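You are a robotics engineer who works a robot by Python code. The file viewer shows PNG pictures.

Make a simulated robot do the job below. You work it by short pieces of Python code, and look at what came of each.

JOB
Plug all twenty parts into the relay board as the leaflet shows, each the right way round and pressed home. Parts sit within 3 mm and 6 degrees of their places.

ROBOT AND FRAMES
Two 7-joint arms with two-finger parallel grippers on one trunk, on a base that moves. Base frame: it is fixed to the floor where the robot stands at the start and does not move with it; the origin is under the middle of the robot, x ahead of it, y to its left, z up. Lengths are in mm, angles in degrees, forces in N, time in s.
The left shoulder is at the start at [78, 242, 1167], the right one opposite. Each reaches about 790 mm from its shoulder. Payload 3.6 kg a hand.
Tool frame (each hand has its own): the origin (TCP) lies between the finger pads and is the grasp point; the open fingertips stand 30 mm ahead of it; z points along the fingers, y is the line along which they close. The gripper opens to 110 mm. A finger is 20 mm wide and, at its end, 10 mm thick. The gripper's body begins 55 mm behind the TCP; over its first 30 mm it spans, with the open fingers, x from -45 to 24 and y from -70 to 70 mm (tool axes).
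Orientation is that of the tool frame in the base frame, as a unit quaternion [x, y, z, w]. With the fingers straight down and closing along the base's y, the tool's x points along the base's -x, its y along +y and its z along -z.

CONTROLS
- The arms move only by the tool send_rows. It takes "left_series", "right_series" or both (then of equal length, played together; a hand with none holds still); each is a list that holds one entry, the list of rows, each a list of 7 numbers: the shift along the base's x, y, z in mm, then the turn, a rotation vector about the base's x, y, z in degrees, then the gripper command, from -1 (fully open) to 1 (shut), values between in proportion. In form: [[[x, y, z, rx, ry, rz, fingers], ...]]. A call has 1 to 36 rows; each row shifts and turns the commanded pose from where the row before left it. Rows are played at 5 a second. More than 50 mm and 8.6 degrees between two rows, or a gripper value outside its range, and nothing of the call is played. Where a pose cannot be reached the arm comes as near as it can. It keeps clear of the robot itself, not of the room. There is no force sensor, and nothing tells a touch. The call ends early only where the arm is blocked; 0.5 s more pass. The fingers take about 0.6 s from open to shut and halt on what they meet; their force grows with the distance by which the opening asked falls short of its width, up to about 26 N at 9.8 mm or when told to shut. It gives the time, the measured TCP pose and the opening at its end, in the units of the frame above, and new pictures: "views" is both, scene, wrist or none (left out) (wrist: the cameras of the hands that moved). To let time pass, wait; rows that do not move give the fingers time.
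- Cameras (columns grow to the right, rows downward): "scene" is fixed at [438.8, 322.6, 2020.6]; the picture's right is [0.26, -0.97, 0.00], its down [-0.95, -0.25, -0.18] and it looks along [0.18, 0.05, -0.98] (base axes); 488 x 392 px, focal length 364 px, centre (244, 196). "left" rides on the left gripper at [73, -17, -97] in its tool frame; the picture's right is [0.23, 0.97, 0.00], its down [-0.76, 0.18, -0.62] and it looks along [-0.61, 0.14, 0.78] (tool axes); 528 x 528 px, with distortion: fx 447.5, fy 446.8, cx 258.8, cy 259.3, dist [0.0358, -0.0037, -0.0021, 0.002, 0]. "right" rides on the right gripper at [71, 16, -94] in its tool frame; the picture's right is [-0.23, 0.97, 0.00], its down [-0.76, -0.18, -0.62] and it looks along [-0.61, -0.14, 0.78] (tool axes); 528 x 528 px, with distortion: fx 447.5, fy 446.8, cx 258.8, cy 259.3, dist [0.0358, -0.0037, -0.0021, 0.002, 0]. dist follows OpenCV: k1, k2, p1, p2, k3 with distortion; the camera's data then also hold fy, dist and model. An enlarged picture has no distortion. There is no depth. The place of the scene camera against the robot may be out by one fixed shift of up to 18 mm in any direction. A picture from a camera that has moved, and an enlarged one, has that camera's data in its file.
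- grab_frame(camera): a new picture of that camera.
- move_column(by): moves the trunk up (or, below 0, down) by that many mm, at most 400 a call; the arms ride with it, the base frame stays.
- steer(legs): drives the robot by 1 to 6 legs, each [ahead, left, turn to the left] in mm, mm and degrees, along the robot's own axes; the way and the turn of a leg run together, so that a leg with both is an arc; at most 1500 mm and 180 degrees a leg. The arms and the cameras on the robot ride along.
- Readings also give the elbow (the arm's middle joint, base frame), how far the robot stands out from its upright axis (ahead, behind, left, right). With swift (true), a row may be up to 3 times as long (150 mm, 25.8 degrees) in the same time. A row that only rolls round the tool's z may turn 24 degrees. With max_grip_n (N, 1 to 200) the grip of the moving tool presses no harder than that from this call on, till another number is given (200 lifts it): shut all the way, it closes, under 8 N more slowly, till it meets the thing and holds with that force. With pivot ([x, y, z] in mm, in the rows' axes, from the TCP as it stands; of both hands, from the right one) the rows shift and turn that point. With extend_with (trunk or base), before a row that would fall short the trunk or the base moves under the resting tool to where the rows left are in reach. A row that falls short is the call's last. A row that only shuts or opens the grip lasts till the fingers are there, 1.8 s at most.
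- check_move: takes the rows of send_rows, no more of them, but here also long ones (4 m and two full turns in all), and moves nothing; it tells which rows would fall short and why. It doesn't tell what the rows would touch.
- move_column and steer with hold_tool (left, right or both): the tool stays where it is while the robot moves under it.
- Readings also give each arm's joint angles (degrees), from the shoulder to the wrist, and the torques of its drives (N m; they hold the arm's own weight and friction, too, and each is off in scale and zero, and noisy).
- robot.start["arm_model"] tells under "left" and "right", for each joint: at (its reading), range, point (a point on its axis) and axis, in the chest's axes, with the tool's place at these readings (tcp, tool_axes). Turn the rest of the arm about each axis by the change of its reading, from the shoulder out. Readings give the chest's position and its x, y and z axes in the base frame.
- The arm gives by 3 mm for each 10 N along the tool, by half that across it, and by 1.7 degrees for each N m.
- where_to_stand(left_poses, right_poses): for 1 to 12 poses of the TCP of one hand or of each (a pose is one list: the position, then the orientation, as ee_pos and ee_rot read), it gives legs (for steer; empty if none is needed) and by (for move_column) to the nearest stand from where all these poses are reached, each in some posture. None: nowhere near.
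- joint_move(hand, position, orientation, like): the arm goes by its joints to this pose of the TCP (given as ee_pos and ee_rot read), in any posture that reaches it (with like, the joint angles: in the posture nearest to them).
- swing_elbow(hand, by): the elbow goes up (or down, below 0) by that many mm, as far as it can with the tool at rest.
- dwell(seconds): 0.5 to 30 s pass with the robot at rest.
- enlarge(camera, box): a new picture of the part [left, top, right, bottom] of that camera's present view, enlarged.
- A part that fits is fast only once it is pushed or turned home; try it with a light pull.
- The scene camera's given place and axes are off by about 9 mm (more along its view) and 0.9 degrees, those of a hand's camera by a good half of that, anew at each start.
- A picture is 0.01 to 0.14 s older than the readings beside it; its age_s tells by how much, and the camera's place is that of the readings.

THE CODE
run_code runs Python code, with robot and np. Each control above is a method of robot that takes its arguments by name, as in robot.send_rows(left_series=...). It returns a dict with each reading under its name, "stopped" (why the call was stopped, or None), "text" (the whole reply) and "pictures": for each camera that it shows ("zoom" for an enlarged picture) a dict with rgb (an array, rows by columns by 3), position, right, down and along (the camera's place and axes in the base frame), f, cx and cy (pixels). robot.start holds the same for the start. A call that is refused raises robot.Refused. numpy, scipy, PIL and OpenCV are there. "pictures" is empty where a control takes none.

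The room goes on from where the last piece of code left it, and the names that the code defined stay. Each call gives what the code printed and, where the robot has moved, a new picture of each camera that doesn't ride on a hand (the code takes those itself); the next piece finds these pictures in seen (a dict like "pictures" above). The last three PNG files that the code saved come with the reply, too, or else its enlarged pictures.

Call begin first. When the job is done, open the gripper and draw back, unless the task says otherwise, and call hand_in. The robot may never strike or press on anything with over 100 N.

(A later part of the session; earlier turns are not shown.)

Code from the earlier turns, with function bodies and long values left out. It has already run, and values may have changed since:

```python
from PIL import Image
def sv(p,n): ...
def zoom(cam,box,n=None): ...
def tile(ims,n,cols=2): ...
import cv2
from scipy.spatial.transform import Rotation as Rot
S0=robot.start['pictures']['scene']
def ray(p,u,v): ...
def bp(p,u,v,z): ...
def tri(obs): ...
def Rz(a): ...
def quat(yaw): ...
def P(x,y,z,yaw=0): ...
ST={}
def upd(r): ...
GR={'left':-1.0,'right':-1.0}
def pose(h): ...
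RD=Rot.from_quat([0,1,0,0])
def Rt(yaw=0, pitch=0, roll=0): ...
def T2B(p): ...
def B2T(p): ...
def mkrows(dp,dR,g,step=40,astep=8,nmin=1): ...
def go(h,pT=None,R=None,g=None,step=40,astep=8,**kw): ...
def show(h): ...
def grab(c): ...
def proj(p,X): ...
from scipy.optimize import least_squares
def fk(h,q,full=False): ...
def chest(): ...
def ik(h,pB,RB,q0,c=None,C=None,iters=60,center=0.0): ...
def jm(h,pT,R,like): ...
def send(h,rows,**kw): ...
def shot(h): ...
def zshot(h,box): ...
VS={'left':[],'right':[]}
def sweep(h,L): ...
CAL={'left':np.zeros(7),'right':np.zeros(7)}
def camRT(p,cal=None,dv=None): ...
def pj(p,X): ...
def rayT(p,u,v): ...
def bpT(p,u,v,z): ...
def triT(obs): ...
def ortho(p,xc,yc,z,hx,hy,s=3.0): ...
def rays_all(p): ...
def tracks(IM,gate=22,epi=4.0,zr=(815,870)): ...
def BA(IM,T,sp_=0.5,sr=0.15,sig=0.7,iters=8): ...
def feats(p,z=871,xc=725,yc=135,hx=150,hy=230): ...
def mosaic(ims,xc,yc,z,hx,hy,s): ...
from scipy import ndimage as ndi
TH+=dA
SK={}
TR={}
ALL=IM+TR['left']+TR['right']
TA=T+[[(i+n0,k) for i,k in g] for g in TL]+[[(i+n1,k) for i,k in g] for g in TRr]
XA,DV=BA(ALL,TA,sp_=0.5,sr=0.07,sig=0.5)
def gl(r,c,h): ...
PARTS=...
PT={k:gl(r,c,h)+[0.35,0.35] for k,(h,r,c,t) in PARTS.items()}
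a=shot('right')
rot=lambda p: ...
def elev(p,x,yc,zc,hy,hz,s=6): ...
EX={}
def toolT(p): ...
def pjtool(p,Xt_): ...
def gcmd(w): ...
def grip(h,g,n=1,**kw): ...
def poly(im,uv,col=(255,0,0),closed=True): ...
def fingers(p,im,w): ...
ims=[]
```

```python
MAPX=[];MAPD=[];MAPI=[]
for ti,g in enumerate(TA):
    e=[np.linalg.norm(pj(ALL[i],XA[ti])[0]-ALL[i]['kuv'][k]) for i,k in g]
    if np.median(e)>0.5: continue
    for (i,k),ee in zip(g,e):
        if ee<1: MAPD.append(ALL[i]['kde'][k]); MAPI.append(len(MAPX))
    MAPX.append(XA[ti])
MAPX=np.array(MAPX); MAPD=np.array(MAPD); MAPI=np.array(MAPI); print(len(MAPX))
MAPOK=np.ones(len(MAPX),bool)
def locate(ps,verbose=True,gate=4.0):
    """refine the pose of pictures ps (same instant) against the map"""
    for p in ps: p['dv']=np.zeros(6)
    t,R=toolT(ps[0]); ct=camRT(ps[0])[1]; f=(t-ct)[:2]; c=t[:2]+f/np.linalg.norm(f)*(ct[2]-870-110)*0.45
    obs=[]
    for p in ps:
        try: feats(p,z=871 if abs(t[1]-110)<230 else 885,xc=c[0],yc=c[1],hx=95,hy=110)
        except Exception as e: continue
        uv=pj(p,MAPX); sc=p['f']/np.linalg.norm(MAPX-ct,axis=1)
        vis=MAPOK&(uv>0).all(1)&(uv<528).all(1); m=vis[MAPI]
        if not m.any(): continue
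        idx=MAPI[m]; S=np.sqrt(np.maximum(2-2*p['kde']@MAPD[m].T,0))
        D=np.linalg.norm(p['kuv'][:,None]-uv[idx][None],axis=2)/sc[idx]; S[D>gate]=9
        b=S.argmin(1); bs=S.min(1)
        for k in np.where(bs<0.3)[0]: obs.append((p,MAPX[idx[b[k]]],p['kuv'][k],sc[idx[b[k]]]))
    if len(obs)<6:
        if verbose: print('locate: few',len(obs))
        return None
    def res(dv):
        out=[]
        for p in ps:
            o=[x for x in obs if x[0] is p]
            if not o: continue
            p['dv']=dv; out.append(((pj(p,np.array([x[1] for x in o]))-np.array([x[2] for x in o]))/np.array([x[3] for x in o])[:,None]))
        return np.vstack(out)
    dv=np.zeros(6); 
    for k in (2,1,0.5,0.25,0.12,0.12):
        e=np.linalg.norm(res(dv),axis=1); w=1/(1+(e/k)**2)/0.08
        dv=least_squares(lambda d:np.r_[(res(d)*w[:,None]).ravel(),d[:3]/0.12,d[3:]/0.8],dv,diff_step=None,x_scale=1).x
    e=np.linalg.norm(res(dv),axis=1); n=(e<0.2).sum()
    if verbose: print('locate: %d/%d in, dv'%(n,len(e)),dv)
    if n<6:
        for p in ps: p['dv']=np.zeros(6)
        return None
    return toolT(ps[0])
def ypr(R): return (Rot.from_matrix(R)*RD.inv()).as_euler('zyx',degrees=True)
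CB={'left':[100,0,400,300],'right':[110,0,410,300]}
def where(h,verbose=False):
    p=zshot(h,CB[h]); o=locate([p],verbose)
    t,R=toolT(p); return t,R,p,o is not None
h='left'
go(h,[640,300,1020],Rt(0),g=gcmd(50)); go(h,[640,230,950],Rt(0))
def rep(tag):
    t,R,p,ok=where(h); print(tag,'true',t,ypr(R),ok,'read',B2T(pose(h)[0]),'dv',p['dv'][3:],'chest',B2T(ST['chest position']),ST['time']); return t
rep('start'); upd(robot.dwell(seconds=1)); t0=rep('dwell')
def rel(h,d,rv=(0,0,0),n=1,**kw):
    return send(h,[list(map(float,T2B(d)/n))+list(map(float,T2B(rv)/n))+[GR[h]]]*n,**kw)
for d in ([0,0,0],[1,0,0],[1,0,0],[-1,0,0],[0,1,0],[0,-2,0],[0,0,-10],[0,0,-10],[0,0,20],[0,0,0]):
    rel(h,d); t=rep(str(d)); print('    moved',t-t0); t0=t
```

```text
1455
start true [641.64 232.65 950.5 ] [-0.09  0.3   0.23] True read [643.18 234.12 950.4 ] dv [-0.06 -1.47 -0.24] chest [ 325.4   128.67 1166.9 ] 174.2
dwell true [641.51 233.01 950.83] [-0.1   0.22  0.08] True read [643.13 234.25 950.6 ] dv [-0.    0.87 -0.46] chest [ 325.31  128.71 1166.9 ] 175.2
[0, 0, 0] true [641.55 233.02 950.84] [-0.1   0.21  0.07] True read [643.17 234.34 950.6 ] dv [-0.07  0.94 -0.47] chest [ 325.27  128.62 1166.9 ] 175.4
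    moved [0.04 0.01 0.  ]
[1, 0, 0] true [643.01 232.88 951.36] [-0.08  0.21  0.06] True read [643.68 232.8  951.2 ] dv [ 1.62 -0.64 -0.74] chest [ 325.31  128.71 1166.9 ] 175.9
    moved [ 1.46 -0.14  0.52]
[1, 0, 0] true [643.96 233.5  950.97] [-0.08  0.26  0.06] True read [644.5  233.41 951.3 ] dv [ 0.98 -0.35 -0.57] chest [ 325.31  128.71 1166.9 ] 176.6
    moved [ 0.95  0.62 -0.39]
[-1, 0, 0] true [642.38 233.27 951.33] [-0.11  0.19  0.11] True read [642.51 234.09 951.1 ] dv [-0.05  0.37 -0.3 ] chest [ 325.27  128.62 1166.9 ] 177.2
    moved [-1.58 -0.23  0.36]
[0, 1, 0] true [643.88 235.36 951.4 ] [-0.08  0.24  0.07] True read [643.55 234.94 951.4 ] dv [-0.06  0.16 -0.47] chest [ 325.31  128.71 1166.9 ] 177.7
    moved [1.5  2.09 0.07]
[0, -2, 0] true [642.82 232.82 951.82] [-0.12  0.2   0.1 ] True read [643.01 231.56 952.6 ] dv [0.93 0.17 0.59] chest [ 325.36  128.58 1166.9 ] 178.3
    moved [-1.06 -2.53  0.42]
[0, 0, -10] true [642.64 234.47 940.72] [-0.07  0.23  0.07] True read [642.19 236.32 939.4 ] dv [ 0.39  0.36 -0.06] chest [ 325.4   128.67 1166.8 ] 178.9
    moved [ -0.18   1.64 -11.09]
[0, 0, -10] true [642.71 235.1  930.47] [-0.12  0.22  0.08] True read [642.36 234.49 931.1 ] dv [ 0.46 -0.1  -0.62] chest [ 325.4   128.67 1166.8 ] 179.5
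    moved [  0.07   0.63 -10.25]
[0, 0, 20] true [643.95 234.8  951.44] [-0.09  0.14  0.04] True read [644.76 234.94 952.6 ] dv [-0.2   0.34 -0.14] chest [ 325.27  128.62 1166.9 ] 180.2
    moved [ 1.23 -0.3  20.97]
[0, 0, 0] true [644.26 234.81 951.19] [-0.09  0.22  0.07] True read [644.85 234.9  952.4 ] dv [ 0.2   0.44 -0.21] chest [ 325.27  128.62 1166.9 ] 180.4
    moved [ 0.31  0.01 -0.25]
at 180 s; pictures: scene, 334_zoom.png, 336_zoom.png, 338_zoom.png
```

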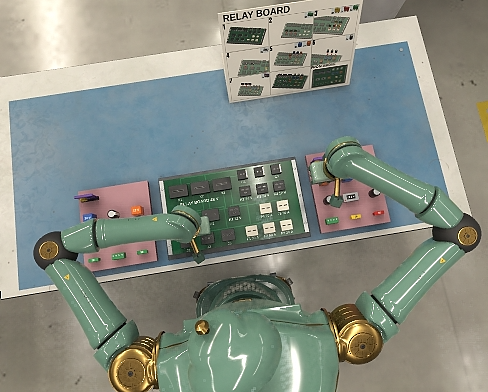

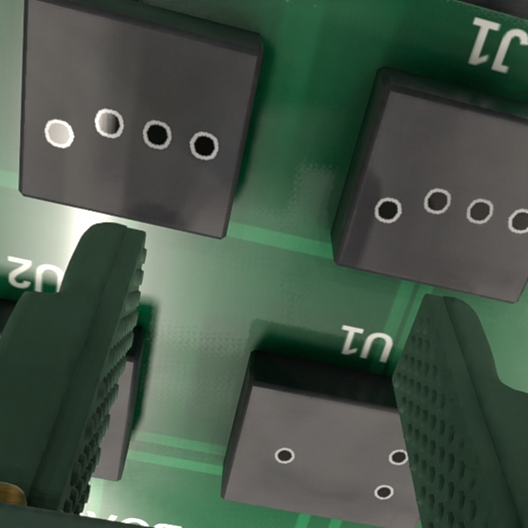

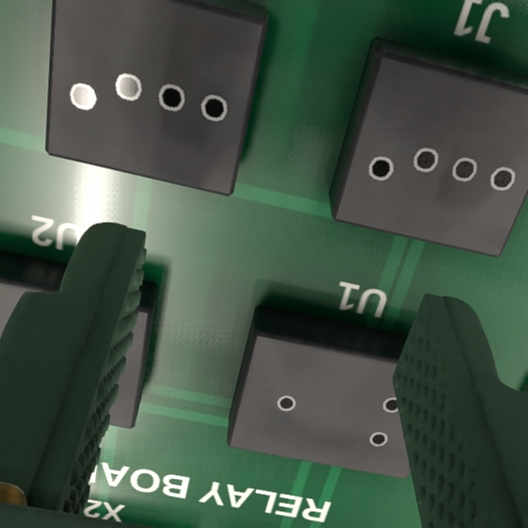

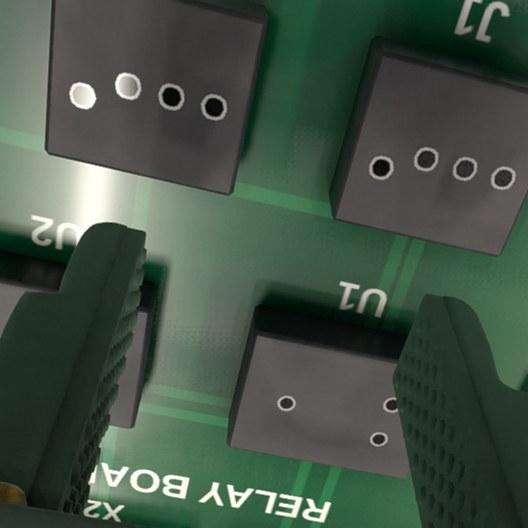

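```python
def test(seq,n=1,dw=0):
    t0=where(h)[0]; s=t0.copy(); c=np.zeros(3)
    for d in seq:
        rel(h,d,n=n)
        if dw: upd(robot.dwell(seconds=dw))
        t,R,p,ok=where(h); c+=d; print(d,'moved',t-t0,'cum err',t-s-c,'read-true',B2T(pose(h)[0])-t,ypr(R),ok,ST[h+'_joint angles'],ST['time']); t0=t
test([[0.3,0,0]]*6); print(); test([[0,-0.6,0]]*5); print(); test([[0,0,-10],[0,0,10]]*4)
sv(S0,'a.png')
```

```text
[0.3, 0, 0] moved [-0.01 -0.06 -0.08] cum err [-0.31 -0.06 -0.08] read-true [0.61 0.15 1.23] [-0.1   0.21  0.08] True [103.1, 35.7, -98.4, 126.2, 119.7, -100.2, 122.8] 180.7
[0.3, 0, 0] moved [ 0.11 -1.12  0.54] cum err [-0.5  -1.18  0.46] read-true [-0.6  -1.42  0.09] [-0.12  0.23  0.09] True [103.2, 35.4, -98.3, 126.1, 119.9, -100.3, 122.8] 181.2
[0.3, 0, 0] moved [-0.53 -0.06 -1.49] cum err [-1.34 -1.24 -1.03] read-true [-0.33 -0.47 -0.32] [-0.1   0.22  0.06] True [103.0, 35.4, -98.4, 126.2, 119.5, -100.1, 122.9] 181.8
[0.3, 0, 0] moved [-0.12  0.1  -0.06] cum err [-1.75 -1.14 -1.09] read-true [-0.31 -0.53 -0.26] [-0.11  0.2   0.05] True [103.0, 35.5, -98.4, 126.2, 119.5, -100.1, 122.9] 182.1
[0.3, 0, 0] moved [ 0.57  0.02 -0.47] cum err [-1.48 -1.13 -1.56] read-true [-0.25 -0.61 -0.19] [-0.1   0.19  0.05] True [102.9, 35.4, -98.4, 126.1, 119.4, -100.1, 122.8] 182.6
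[0.3, 0, 0] moved [ 0.42 -0.12  0.53] cum err [-1.36 -1.24 -1.03] read-true [ 0.92 -0.12  0.28] [-0.11  0.22  0.06] True [103.0, 35.4, -98.4, 126.0, 119.6, -100.2, 122.7] 183.1

[0, -0.6, 0] moved [ 0.08 -0.08  0.04] cum err [0.08 0.52 0.04] read-true [ 0.84 -0.03  0.24] [-0.1   0.21  0.09] True [103.0, 35.4, -98.4, 126.0, 119.6, -100.2, 122.7] 183.4
[0, -0.6, 0] moved [ 0.23 -1.08  0.52] cum err [0.3  0.04 0.57] read-true [-0.11 -1.04  0.32] [-0.12  0.22  0.1 ] True [103.1, 35.2, -98.4, 125.8, 119.7, -100.2, 122.8] 183.8
[0, -0.6, 0] moved [0.1  0.02 0.08] cum err [0.4  0.66 0.64] read-true [-0.08 -1.01  0.24] [-0.1   0.21  0.07] True [103.1, 35.2, -98.4, 125.8, 119.7, -100.2, 122.8] 184.1
[0, -0.6, 0] moved [-0.56 -0.87 -0.44] cum err [-0.15  0.39  0.21] read-true [ 0.07  0.92 -1.53] [-0.09  0.19  0.06] True [103.1, 35.0, -98.4, 125.8, 119.6, -100.1, 123.0] 184.5
[0, -0.6, 0] moved [-0.1  -0.06 -0.03] cum err [-0.26  0.93  0.18] read-true [ 0.08  1.02 -1.5 ] [-0.1   0.22  0.08] True [103.1, 35.0, -98.4, 125.9, 119.6, -100.1, 123.0] 184.8

[0, 0, -10] moved [ 0.58 -0.02 -9.38] cum err [ 0.58 -0.02  0.62] read-true [0.13 0.01 0.15] [-0.11  0.25  0.06] True [101.7, 34.9, -98.9, 125.6, 117.8, -99.6, 122.7] 185.4
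[0, 0, 10] moved [-0.23 -1.31  9.84] cum err [ 0.36 -1.33  0.46] read-true [0.71 1.6  0.92] [-0.09  0.19  0.08] True [103.3, 34.8, -98.5, 125.7, 119.7, -99.9, 123.0] 186.0
[0, 0, -10] moved [  1.33   0.19 -10.89] cum err [ 1.68 -1.14 -0.43] read-true [0.86 0.08 0.81] [-0.11  0.22  0.09] True [101.7, 34.6, -99.1, 125.2, 117.6, -99.3, 122.6] 186.6
[0, 0, 10] moved [-0.95  0.13  9.77] cum err [ 0.73 -1.   -0.66] read-true [0.07 0.95 0.03] [-0.09  0.16  0.02] True [103.2, 34.8, -98.8, 125.6, 119.4, -99.7, 122.8] 187.2
[0, 0, -10] moved [  0.44  -0.13 -10.38] cum err [ 1.17 -1.14 -1.03] read-true [-0.1  -1.23  0.71] [-0.08  0.22  0.11] True [100.9, 34.7, -98.5, 125.2, 117.5, -100.0, 122.9] 187.8
[0, 0, 10] moved [ 0.28 -0.24 10.39] cum err [ 1.45 -1.38 -0.64] read-true [ 0.16  1.4  -0.38] [-0.13  0.19  0.07] True [102.5, 34.8, -98.1, 125.3, 119.4, -100.5, 122.9] 188.4
[0, 0, -10] moved [-0.02  0.25 -9.46] cum err [ 1.43 -1.13 -0.1 ] read-true [ 0.96 -1.51  0.38] [-0.1   0.2   0.06] True [101.2, 34.7, -98.6, 125.2, 117.6, -99.9, 122.8] 188.9
[0, 0, 10] moved [-1.45  0.03 10.73] cum err [-0.02 -1.1   0.63] read-true [-0.02 -0.11  0.05] [-0.11  0.19  0.07] True [102.9, 34.8, -98.2, 125.7, 119.6, -100.3, 123.1] 189.5
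at 190 s; pictures: scene, a.png
```

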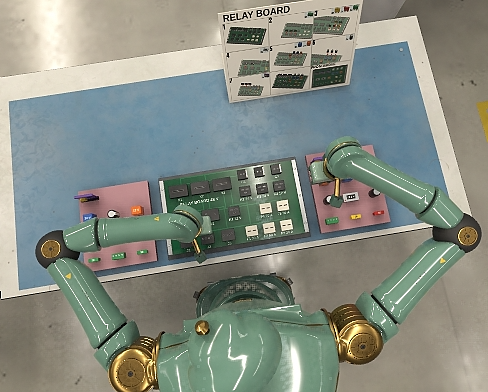

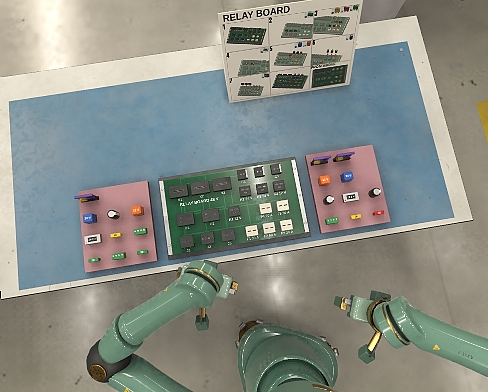

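```python
ZF=860.6
DIM=dict(J=(16,36,22),F=(10.4,30,23.2),U=(25,48,15.2),K=(24,28,36.2),C=(24,24,40.2),X=(6,54,56))
def boxpts(t,c,z0,R=np.eye(3)):
    a,b,hh=DIM[t]; P=np.array([[sx*a/2,sy*b/2,z] for z in(0,hh) for sx,sy in((-1,-1),(-1,1),(1,1),(1,-1))])
    return P@R.T+[c[0],c[1],z0]
def drawbox(p,im,P,col=(255,0,0)):
    uv=pj(p,P); poly(im,uv[4:],col); poly(im,uv[[4,0,1,5]],col,False)
def moveto(h,pT,yaw=0,R=None,cur=None,step=25,**kw):
    """move from the estimate cur (table frame) or the reading"""
    p0,R0=pose(h); R1=Rt(yaw) if R is None else R
    if cur is not None: p0=T2B(cur[0]); R0=Rot.from_matrix(Rz(TH)@cur[1])
    dR=R1*R0.inv()
    return send(h,mkrows(T2B(pT)-p0,dR,GR[h],step,6),**kw)
h='left'; k='jA'
go(h,[640,230,980],Rt(0)); go(h,[PT[k][0],PT[k][1],980],Rt(0),g=gcmd(52)); go(h,[PT[k][0],PT[k][1],925],Rt(0),step=15); upd(robot.dwell(seconds=0.5))
t,R,p,ok=where(h,True); print(t,ypr(R)); im=p['rgb'].copy(); drawbox(p,im,boxpts('J',PT[k],ZF)); Image.fromarray(im).resize((1056,1056),Image.BICUBIC).save('a.png')
```

```text
locate: 5/6 in, dv [ 0.04 -0.07  0.03  0.61  0.62  0.73]
[613.62 479.38 921.13] [ 0.42 -0.36  0.05]
at 194 s; pictures: scene, a.png
```

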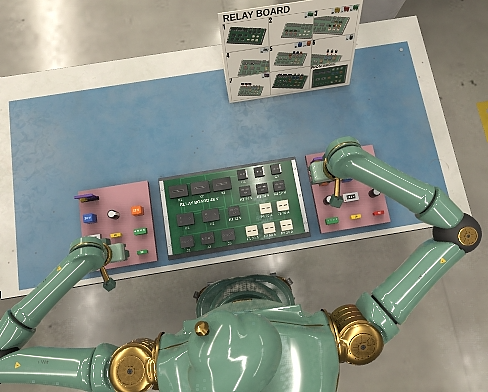

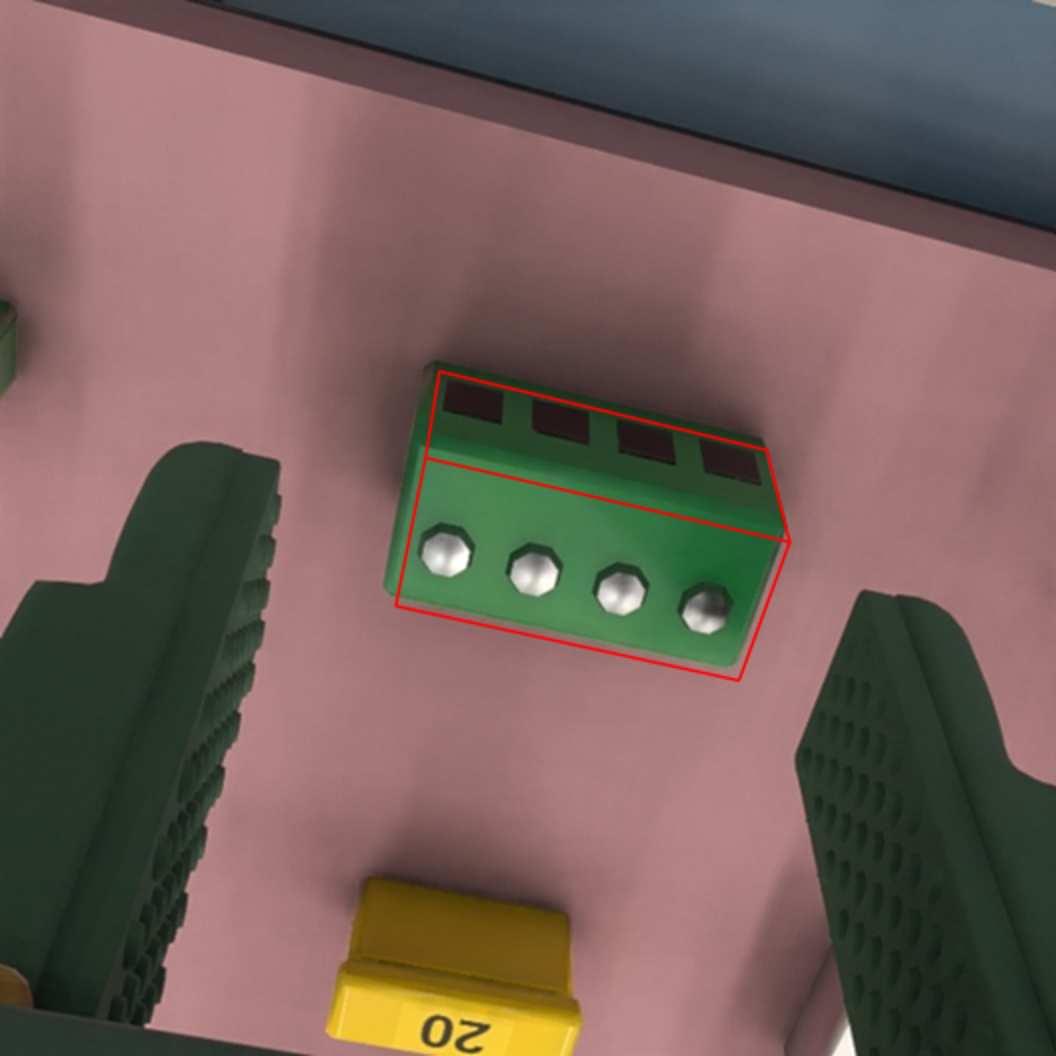

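```python
SR=6.0
def grid(kind,off,a0,a1,b):  # part frame, origin at bottom centre
    A=np.arange(a1,a0-1e-6,-1/SR); B=np.arange(b,-b-1e-6,-1/SR); aa,bb=np.meshgrid(A,B,indexing='ij')
    if kind=='top': return np.stack([aa,bb,np.full_like(aa,off)],-1)
    return np.stack([np.full_like(aa,off),bb,aa],-1)
def samp(p,G):
    uv=pj(p,G.reshape(-1,3)).reshape(G.shape[0],G.shape[1],2)
    if 'gray' not in p: p['gray']=p['rgb'].astype(np.float32).mean(2)
    ok=(uv>1).all()&(uv<526).all()
    return ndi.map_coordinates(p['gray'],[uv[...,1],uv[...,0]],order=1,mode='nearest'),ok
def hp_(a,s=0.8):
    a=ndi.gaussian_filter(a,s); a=a-ndi.gaussian_filter(a,9); return a/(a.std()+0.5)
PATCH=dict(J=[('top',22.9,-3,7,17),('front',-8,2,14,17)],F=[('top',23.2,-4.3,4.3,13)],U=[('top',15.2,-11,11,22)],K=[('top',36.2,-8,8,11.5)],C=[('top',40.2,-11,11,11)],X=[('front',-1,14,46,24)])
def consist(k,pa,offs):
    h,_,_,t=PARTS[k]; o=np.r_[PT[k],ZF]; best=[]
    for off in offs:
        G=grid(pa[0],off,*pa[2:])+o; S=[]
        for p in TR[h]:
            if pa[0]=='front' and camRT(p)[1][0]>o[0]-45: continue
            a,ok=samp(p,G)
            if ok: S.append(hp_(a))
        S=np.array(S); m=np.median(S,0); c=[np.corrcoef(s.ravel(),m.ravel())[0,1] for s in S]
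        good=np.array(c)>=min(0.6,np.median(c)); best.append((np.mean(np.array(c)[good]),off,np.median(S[good],0),np.round(c,2)))
    return max(best,key=lambda b:b[0])
TPL={}; ims=[]
for k,(h,_,_,t) in PARTS.items():
    TPL[k]=[]
    for pa in PATCH[t]:
        b=consist(k,pa,pa[1]+np.arange(-1.5,1.51,0.25) if t in 'JX' else [pa[1]])
        print(k,pa[0],b[1],round(b[0],2),b[3]); TPL[k].append((grid(pa[0],b[1],*pa[2:]),b[2]))
        im=np.clip(128+50*b[2],0,255).astype(np.uint8); ims.append(np.dstack([im]*3))
tile(ims,'a.png',5)
```

```text
gA top 23.2 0.99 [0.19 1.   1.   0.99]
jA top 21.9 0.91 [0.94 0.94 0.91 0.85]
jA front -9.0 0.98 [0.98 0.98]
gB top 23.2 0.93 [0.93 0.93]
uL top 15.2 0.98 [1.   1.   0.91 0.96 1.   1.   1.   0.98]
yL top 23.2 0.99 [1.   1.   0.98 1.   0.99 0.99 0.97 0.99 0.99 0.99 0.99 0.99]
jB top 21.9 0.93 [0.98 0.96 0.84]
jB front -9.0 0.99 [0.98 0.99]
bL top 36.2 0.99 [1.   1.   1.   1.   1.   0.97 0.95 0.99]
cL top 40.2 0.95 [0.99 0.95 0.97 0.97 0.97 0.91 0.9  0.94]
oL top 36.2 0.9 [0.73 0.99 0.99]
xL front 0.0 0.91 [0.83 0.95 0.96 0.21]
jR top 23.15 0.91 [0.92 0.92 0.9  0.91 0.55 0.37]
jR front -8.0 0.99 [0.99 0.99 0.5 ]
yR top 23.2 0.99 [1.   1.   0.95 0.99 1.  ]
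rR top 23.2 1.0 [1. 1. 1. 1.]
cA top 40.2 0.95 [0.97 0.94 0.98 0.98 0.97 0.97 0.06 0.92 0.9  0.9 ]
uR top 15.2 0.96 [0.99 0.99 0.99 0.99 0.99 0.99 0.74]
cB top 40.2 0.95 [0.97 0.96 0.95 0.92]
oR top 36.2 0.99 [0.99 1.   0.04 0.99 0.99 0.98]
bR top 36.2 0.98 [1.   0.99 0.99 0.97 0.99 0.93 1.   1.   0.99]
xA front 0.25 0.81 [0.8  0.84 0.79]
xB front 0.5 0.9 [0.9  0.89 0.89 0.9  0.29]
at 194 s; pictures: a.png
```

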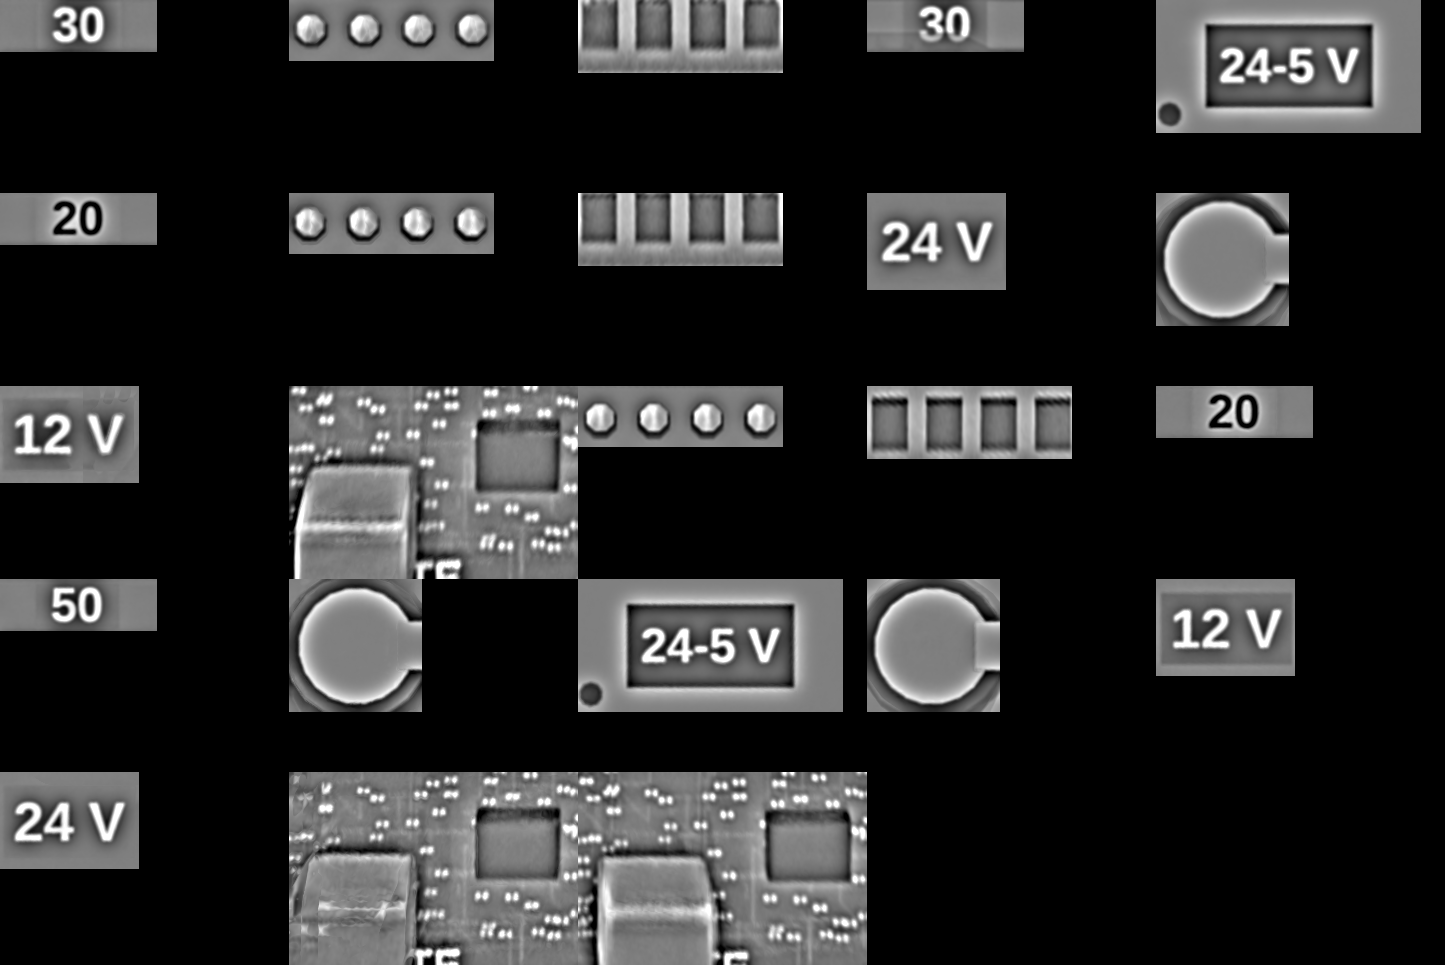

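```python
TPL['jR'][1]=(TPL['jR'][1][0]+[0,0.3,0],TPL['jR'][1][1])
TPL['jA']=TPL['jB']=TPL['jR']; TPL['gB']=TPL['gA']
def fitpart(p,k,t0,R0=np.eye(3),sz=0.6,spitch=0.4,syaw=2.0,rng_=4.0,tpl=None):
    tpl=TPL[k] if tpl is None else tpl
    def pose_(x): return t0+x[:3],cv2.Rodrigues(np.radians([0,x[4],x[3]]))[0]@R0
    def res(x,s=0.8):
        t,R=pose_(x); return [(hp_(samp(p,G@R.T+t)[0],s)-(ref if s<1 else hp_(ref,s))) for G,ref in tpl]
    best=min(((sum((r**2).mean() for r in res(np.array([a,b,0,0,0.]),3)),a,b) for a in np.arange(-rng_,rng_+.1,0.8) for b in np.arange(-rng_,rng_+.1,0.8)))
    x=np.array([best[1],best[2],0,0,0.])
    for s in (3,0.8):
        f=lambda x:np.r_[np.concatenate([r[::2,::2].ravel()*0.5 for r in res(x,s)]),x[2]/sz,x[3]/syaw,x[4]/spitch]
        for it in range(8):
            r=f(x); J=np.stack([(f(x+d)-f(x-d))/0.1 for d in np.eye(5)*0.05],1); dx=np.linalg.lstsq(J,-r,rcond=None)[0]; x=x+dx
            if abs(dx).max()<0.005: break
    t,R=pose_(x); q=[round(1-(r**2).mean()/2/max(ref.var(),0.3),2) for r,(G,ref) in zip(res(x),tpl)]
    return t,R,q
CMD={}
def sync(h):
    p,R=pose(h); CMD[h]=[B2T(p),Rot.from_euler('z',-TH,degrees=True)*R]
def RT(yaw=0,pitch=0,roll=0): return Rot.from_euler('z',-TH,degrees=True)*Rt(yaw,pitch,roll)
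def rows_to(h,pT,R=None,step=30,astep=6,nmin=1):
    p0,R0=CMD[h]; R=R0 if R is None else R; pT=np.array(pT,float)
    rv=(R*R0.inv()).as_rotvec(degrees=True); d=pT-p0
    n=max(nmin,int(np.ceil(np.linalg.norm(d)/step)),int(np.ceil(np.linalg.norm(rv)/astep)))
    CMD[h]=[pT,R]
    return [list(map(float,T2B(d)/n))+list(map(float,T2B(rv)/n))+[float(GR[h])] for _ in range(n)]
class Halt(Exception): pass
def play(h,rows,**kw):
    r=send(h,rows,**kw)
    if r['stopped'] or any(('reach' in l or 'short' in l or 'block' in l) for l in r['text'].split('\n')):
        sync(h); raise Halt(r['text'])
    return r
def mv(h,pT,R=None,g=None,step=30,astep=6,nmin=1,hold=0,**kw):
    if g is not None: GR[h]=g
    return play(h,rows_to(h,pT,R,step,astep,nmin)+[[0,0,0,0,0,0,float(GR[h])]]*hold,**kw)
def mvr(h,d,rv=None,**kw):
    R=None if rv is None else Rot.from_rotvec(rv,degrees=True)*CMD[h][1]
    return mv(h,CMD[h][0]+np.array(d,float),R,**kw)
PB={'left':[130,70,390,330],'right':[130,70,390,330]}
t,R,q=fitpart(p,k,np.r_[PT[k],ZF]); print(t-np.r_[PT[k],ZF],Rot.from_matrix(R).as_euler('zyx',degrees=True),q)
im=p['rgb'].copy(); drawbox(p,im,boxpts('J',t,t[2],R)); Image.fromarray(im).resize((1056,1056),Image.BICUBIC).save('a.png')
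sync('left'); sync('right')
```

```text
[-2.06 34.38 -0.91] [-1.08 -1.51 -0.01] [np.float32(-0.0)]
at 194 s; pictures: a.png
```

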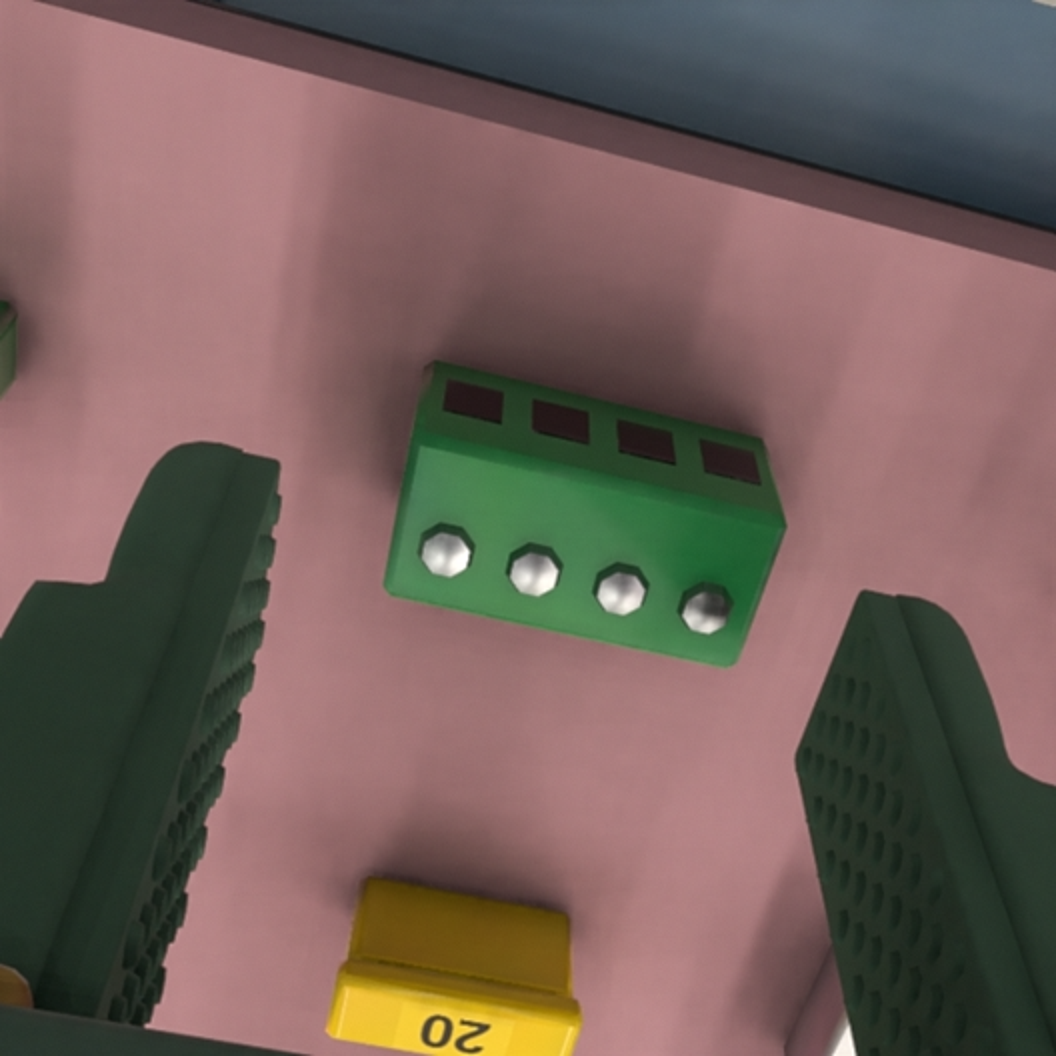

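```python
def view(p,k,t,R,extra=None):
    im=p['rgb'].copy(); drawbox(p,im,boxpts(PARTS[k][3],t,t[2],R)); return im
def trayfit(h,k,box=None):
    p=zshot(h,box or PB[h]); o=np.r_[PT[k],ZF]; t,R,q=fitpart(p,k,o)
    tt,Rt_=toolT(p); rel_=Rt_.T@(t-tt); Rr=Rt_.T@R
    Rtrue=Rr.T; ttrue=o-Rtrue@rel_
    return ttrue,Rtrue,q,view(p,k,t,R),t-o
a=trayfit('left','jA'); print(a[0],ypr(a[1]),a[2],a[4],B2T(pose('left')[0])); Image.fromarray(a[3]).resize((1056,1056),Image.BICUBIC).save('a.png')
```

```text
[613.59 479.92 922.88] [ 0.58 -0.52  0.05] [np.float32(0.69), np.float32(0.92)] [-0.12 -0.54 -1.75] [613.25 479.54 922.3 ]
at 194 s; pictures: a.png
```

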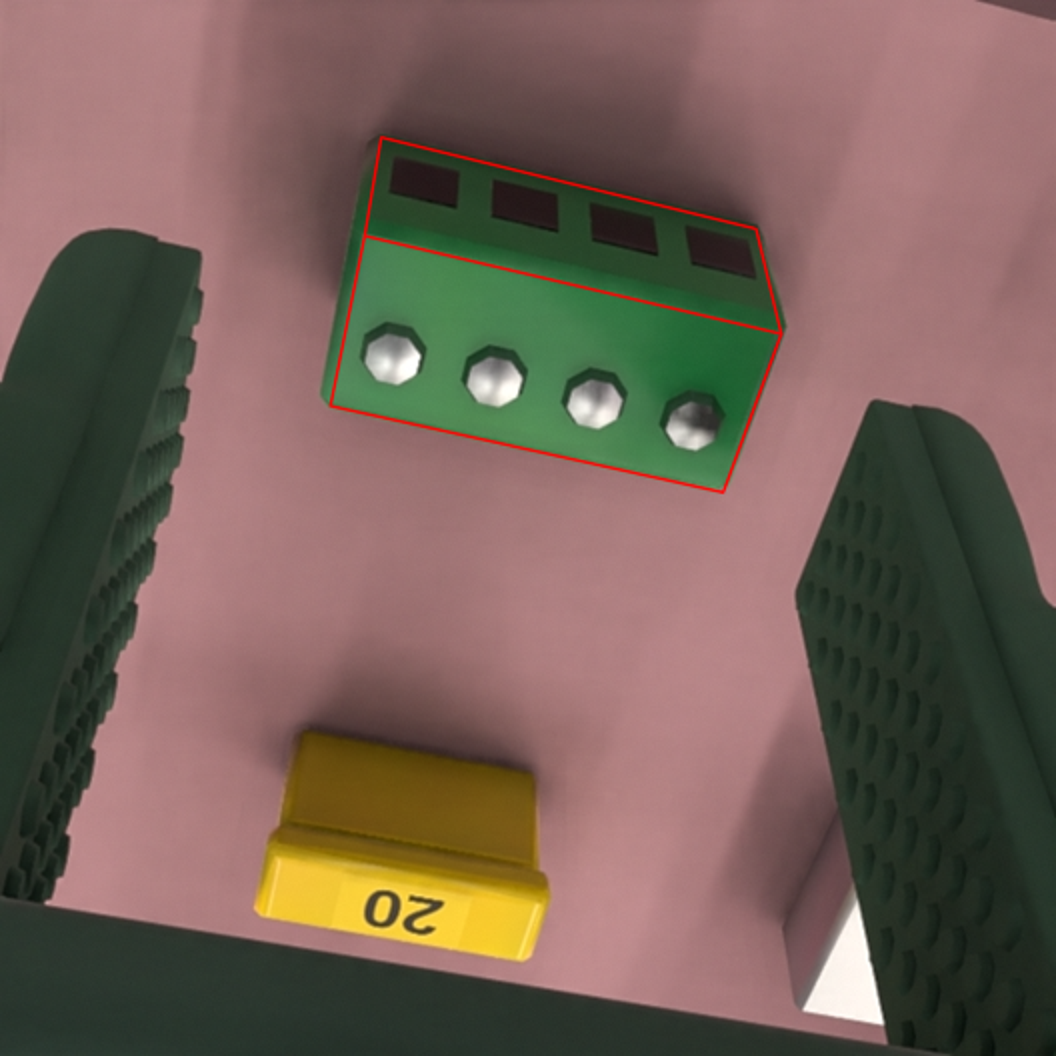

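```python
def rvto(Rcur,Rtar): return (Rtar*Rot.from_matrix(Rcur).inv()).as_rotvec(degrees=True)
H='left'; K='jA'; GZ=dict(J=895.,F=896.,U=893.5,K=900.,C=902.,X=920.)
tgt=np.r_[PT[K],GZ['J']]
mvr(H,np.r_[(tgt-a[0])[:2],-7],rvto(a[1],RT(0))*0.8,hold=1)
a=trayfit(H,K); print(a[0]-tgt,ypr(a[1]),a[2],a[4],B2T(pose(H)[0])-tgt)
mvr(H,(tgt-a[0])*[0.7,0.7,1],step=8,hold=1)
a=trayfit(H,K); print(a[0]-tgt,ypr(a[1]),a[2],a[4],B2T(pose(H)[0])-tgt); Image.fromarray(a[3]).save('a.png')
```

```text
[-0.16  0.5  20.3 ] [ 0.05  0.37 -0.31] [np.float32(0.77), np.float32(0.92)] [ 0.11  0.18 -1.88] [ 0.09  1.1  19.  ]
[ 0.6  -0.57 -0.22] [-0.05  0.79 -0.36] [np.float32(0.63), np.float32(0.9)] [ 0.62 -0.2  -1.78] [ 1.65 -1.03 -1.8 ]
at 195 s; pictures: scene, a.png
```

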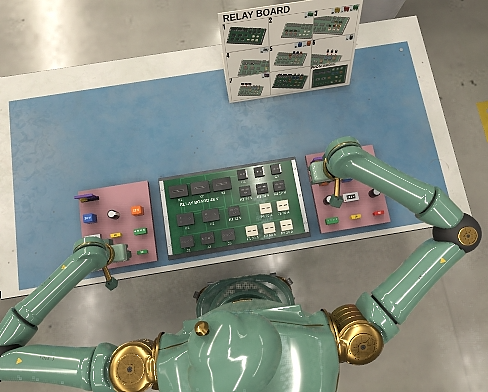

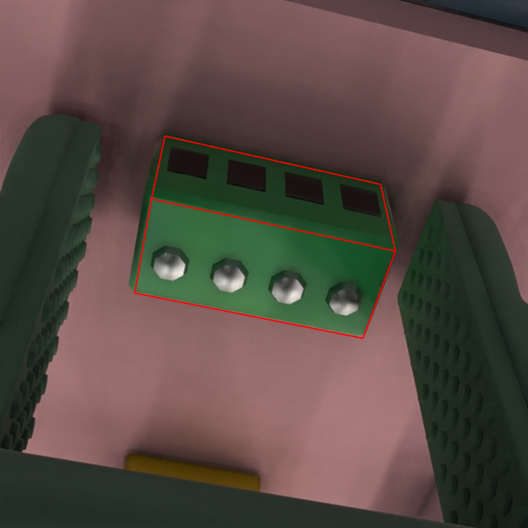

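```python
def mk(k,pas):
    out=[]
    for pa in pas:
        b=consist(k,pa,[pa[1]]); out.append((grid(pa[0],pa[1],*pa[2:]),b[2]))
    return out
TPL['jA']=TPL['jB']=TPL['jR']=mk('jA',[('top',21.9,-3,7,17),('front',-9,3,17,17)])
DIM['J']=(17,37,21)
a=trayfit(H,K); print(a[0]-tgt,ypr(a[1]),a[2],a[4],B2T(pose(H)[0])-tgt); Image.fromarray(a[3]).resize((1056,1056),Image.BICUBIC).save('a.png')
```

```text
[ 0.92 -0.35 -0.9 ] [ 0.    0.54 -0.36] [np.float32(0.82), np.float32(0.94)] [ 0.15 -0.42 -1.1 ] [ 1.65 -1.03 -1.8 ]
at 195 s; pictures: a.png
```

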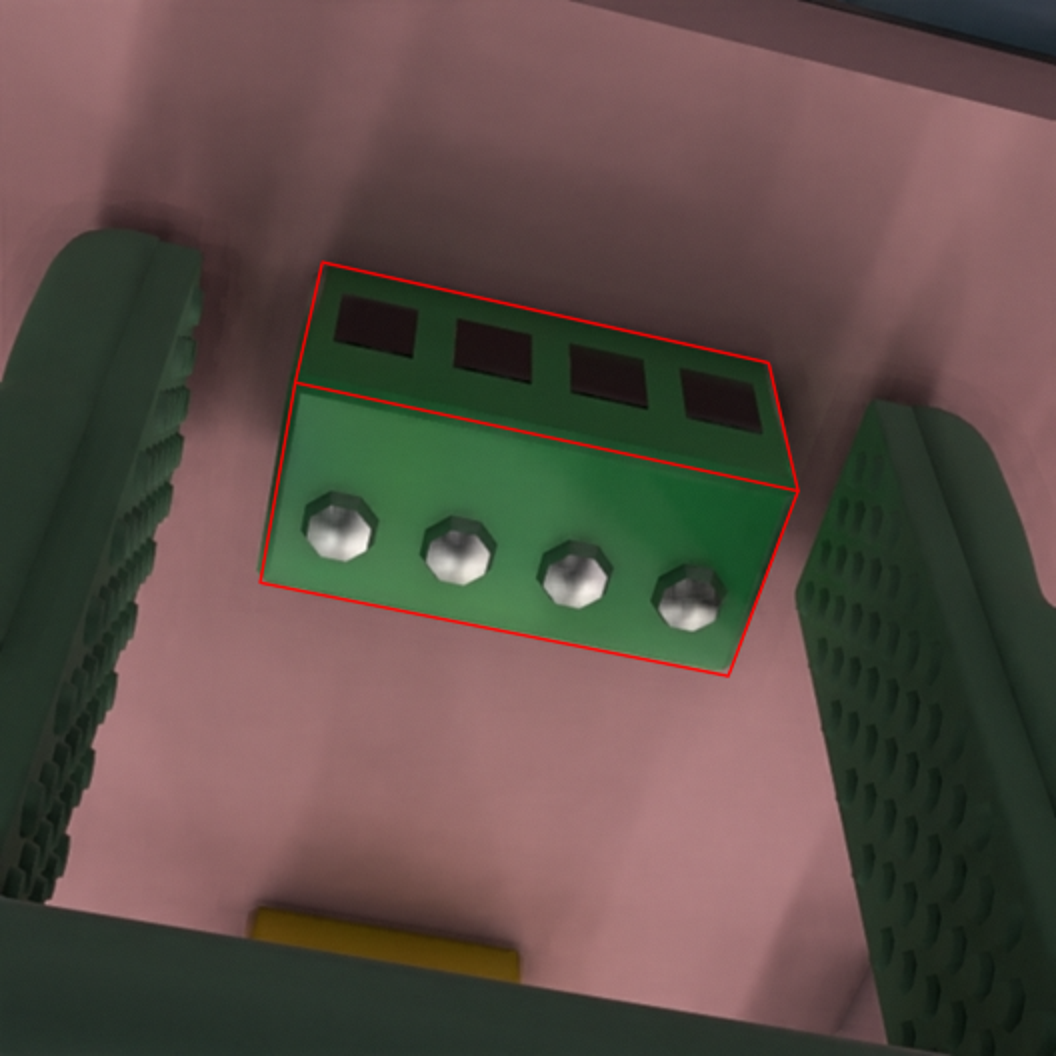

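```python
HOLD={}
def inhand(h,k,rel0=None,Rr0=None,sz=0.5,box=None,spitch=0.4):
    p=zshot(h,box or PB[h]); tt,Rt_=toolT(p)
    if rel0 is None: rel0,Rr0=HOLD[h]
    t,R,q=fitpart(p,k,tt+Rt_@rel0,Rt_@Rr0,sz=sz,spitch=spitch,rng_=3.2)
    return Rt_.T@(t-tt),Rt_.T@R,q,view(p,k,t,R)
def relerr(Rr,yaw=0): return Rot.from_matrix(RT(yaw).as_matrix()@Rr).as_euler('zyx',degrees=True)
def tq(h): return np.array(ST[h+'_joint torques'])
o=np.r_[PT[K],ZF]; HOLD[H]=(a[1].T@(o-a[0]),a[1].T); print(HOLD[H][0],tq(H))
grip(H,1.0,1); upd(robot.dwell(seconds=0.5)); print(ST[H+'_width'],tq(H))
b=inhand(H,K); print(b[0],relerr(b[1]),b[2]); ims=[b[3]]
mvr(H,[0,0,6],nmin=2,hold=1); print(B2T(pose(H)[0])-CMD[H][0],tq(H)); b=inhand(H,K); print(b[0],relerr(b[1]),b[2]); ims.append(b[3])
mvr(H,[0,0,24],step=6,hold=1); print(B2T(pose(H)[0])-CMD[H][0],tq(H),ST[H+'_width']); b=inhand(H,K); print(b[0],relerr(b[1]),b[2]); ims.append(b[3])
tile(ims,'a.png',3)
```

```text
[ 0.6   0.56 33.5 ] [ 5.99  1.06  4.83  1.71 -0.02  0.09 -0.23]
36.8 [ 5.45  0.92  4.49  1.3   0.07  0.04 -0.23]
[ 0.74  0.16 33.59] [-0.05 -0.34  0.36] [np.float32(0.75), np.float32(0.94)]
[1.3  3.04 0.  ] [ 6.13  0.59  4.88  1.09  0.08  0.03 -0.24]
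[ 0.78  0.16 33.6 ] [-0.05 -0.18  0.36] [np.float32(0.74), np.float32(0.93)]
[ 0.99 -0.33  1.2 ] [ 6.12 -0.09  4.92  0.4   0.12 -0.02 -0.17] 36.8
[ 0.8   0.17 33.69] [-0.01  0.11  0.36] [np.float32(0.74), np.float32(0.91)]
at 198 s; pictures: scene, a.png
```

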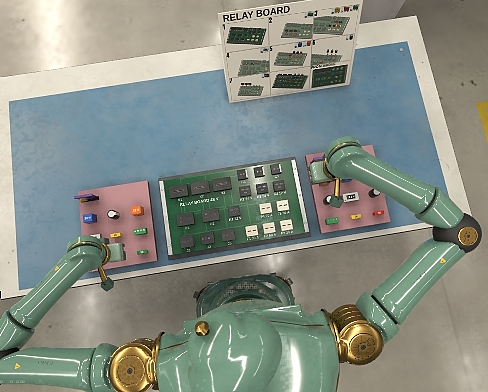

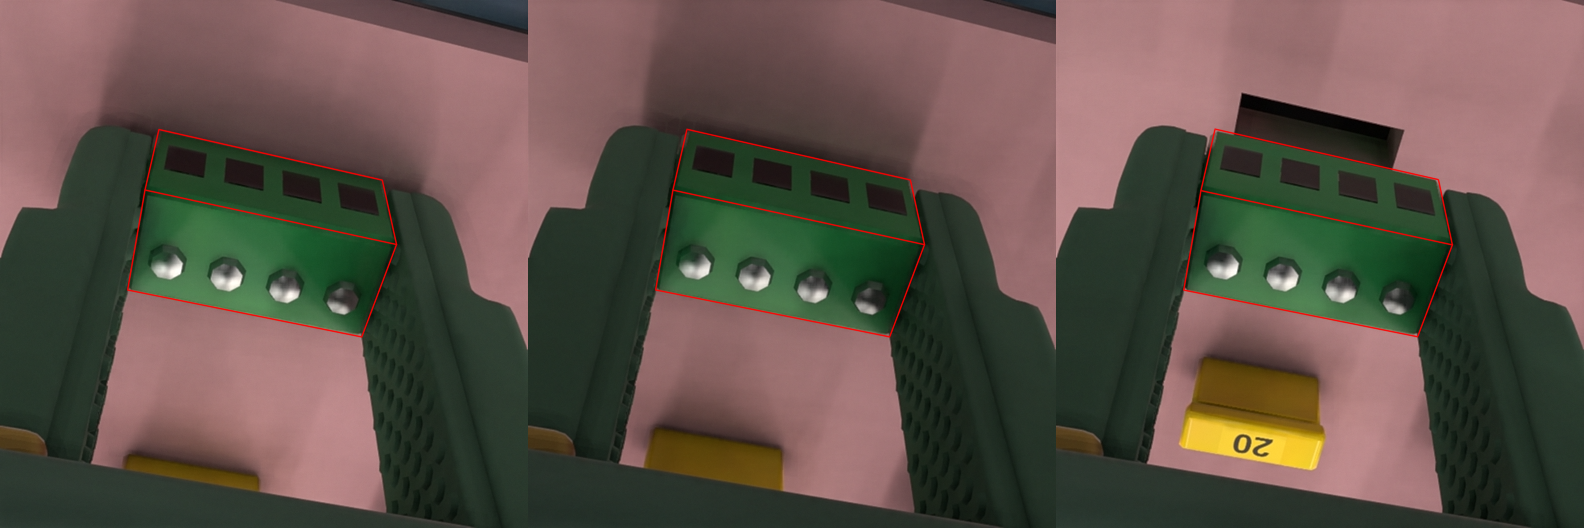

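```python
HOLD[H]=(b[0],b[1])
mv('left',[PT[K][0],PT[K][1],1000],RT(0)); mv('left',[670,290,1060],RT(0))
c=[CMD['right'][0].copy(),CMD['right'][1]]
GR['right']=-1.0
rows=rows_to('right',[680,-100,1060],RT(90))+rows_to('right',[680,0,1020],RT(90,0,55))
print(robot.check_move(right_series=[rows])['text']); CMD['right']=c
```

```text
every row is in reach
at 201 s; pictures: scene
```

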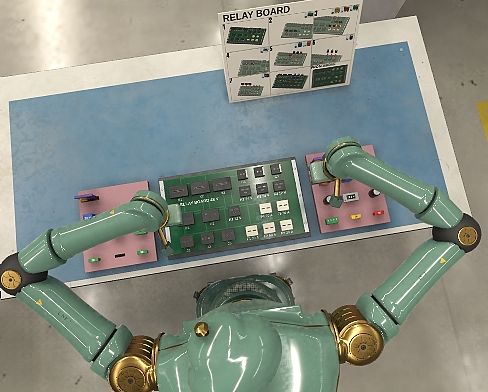

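```python
mv('right',[680,-100,1060],RT(90)); mv('right',[680,0,1040],RT(90,0,55),hold=2); show('right')
def sideview(hcam,hh,size=90):
    tt=B2T(pose(hh)[0]); a=shot(hcam); c=pj(a,tt-[0,0,28])[0]
    z=zshot(hcam,[c[0]-size/2,c[1]-size/2,c[0]+size/2,c[1]+size/2]); return a,z
a_,z_=sideview('right','left')
def sideortho(p,y,xc,zc,hx,hz,s=8,sg=1):
    H_,W=int(2*hz*s),int(2*hx*s); zs=zc+hz-(np.arange(H_)+.5)/s; xs=xc+sg*(-hx+(np.arange(W)+.5)/s)
    Xg=np.stack([np.tile(xs,H_),np.full(H_*W,y),np.repeat(zs,W)],1)
    uv=pj(p,Xg).reshape(H_,W,2).astype(np.float32)
    im=cv2.remap(p['rgb'],uv[...,0],uv[...,1],cv2.INTER_LINEAR)
    for z in range(-30,31,5):
        v=int((hz-z)*s); cv2.line(im,(0,v),(25,v),(255,255,0),1); cv2.putText(im,str(z),(0,v-2),0,0.4,(255,255,255))
    return im
tt=B2T(pose('left')[0])
tile([a_['rgb'][::-1,::-1],sideortho(z_,tt[1]-13,tt[0],tt[2]-33.7,33,33)],'a.png')
```

```text
right T [ 682.41    2.28 1038.7 ] ypr [90.08 -0.11 55.1 ] w 109.7 q [65.9, 56.7, -52.1, 121.1, 130.7, -71.6, -18.9] elb [ 500.05 -365.47 1072.5 ] t 207.4
at 207 s; pictures: scene, a.png
```

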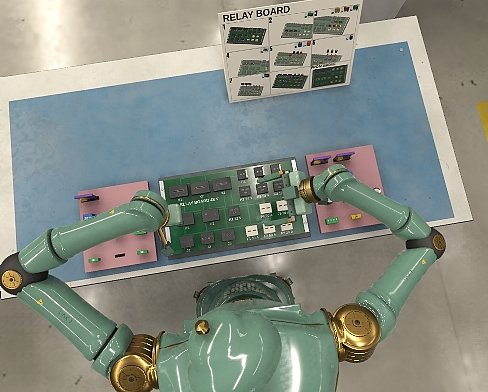

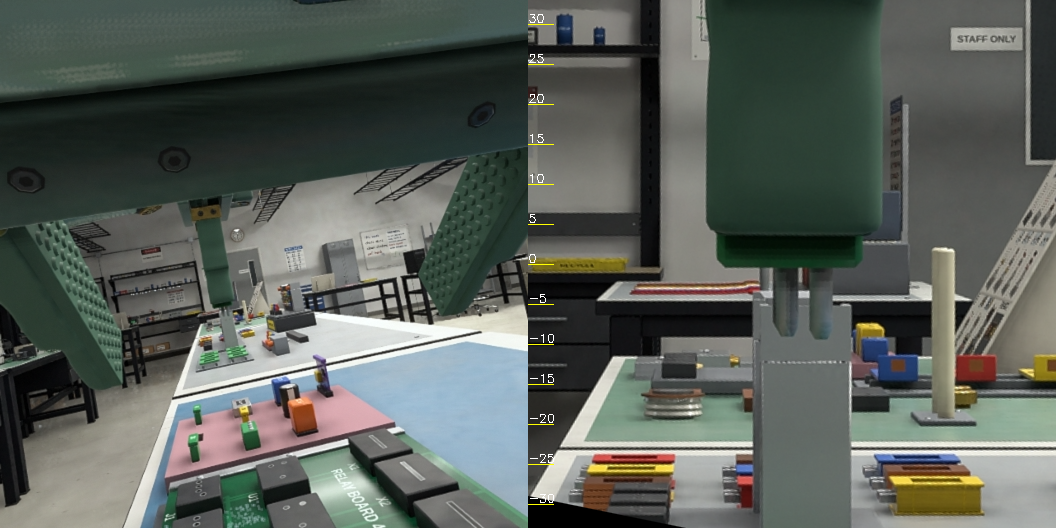

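```python
ZS=880.05; PIN=9.0
HOLD['left']=(np.array([0.65,0.1,33.8]),HOLD['left'][1]); HOLD['left']=(HOLD['left'][0],RT(0).as_matrix().T)
def partpose(h,k,verbose=False):
    """true pose of the held part's bottom centre"""
    p=zshot(h,CB[h]); ok=locate([p],verbose) is not None
    tt,Rt_=toolT(p); rel_,Rr=HOLD[h]
    return tt+Rt_@rel_,Rt_@Rr,ok,p,tt
def eul(R): return Rot.from_matrix(R).as_euler('zyx',degrees=True)
def rotfix(h,R,gain=1.0):
    return -Rot.from_matrix(R).as_rotvec(degrees=True)*gain
def servo(h,k,goal,tol=0.4,n=6,ztol=1.2):
    for i in range(n):
        t,R,ok,p,tt=partpose(h,k); e=t-goal; print('  servo',e,eul(R),ok,ST['time'])
        if ok and np.linalg.norm(e[:2])<tol and abs(e[2])<ztol and abs(eul(R)).max()<0.6: break
        if i==n-1: break
        rv=rotfix(h,R) if abs(eul(R)).max()>0.3 else np.zeros(3)
        d=-e-np.cross(np.radians(rv),t-tt)
        mvr(h,d,rv,hold=1)
    return t,R,ok,p
S='J1'; goal=np.r_[SK[S],ZS+PIN+3.5]
mv(H,np.r_[SK[S],960],RT(0)); mv(H,goal+[0.65,0,33.8+8],step=10,hold=1)
t,R,ok,p,tt=partpose(H,K,True); print(t-goal,eul(R))
mvr(H,goal-t,rotfix(H,R),hold=1)
t,R,ok,p=servo(H,K,goal)
im=view(p,K,t,R); a_,z_=sideview('right','left'); tile([im,z_['rgb'][::-1,::-1]],'a.png')
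```

```text
locate: 17/17 in, dv [ 0.03 -0.04  0.05 -0.15  0.61  0.47]
[1.66 1.82 7.53] [-0.12  0.29 -0.24]
  servo [-0.04  0.23  0.33] [-0.05 -0.16 -0.35] True 210.4
at 210 s; pictures: scene, a.png
```

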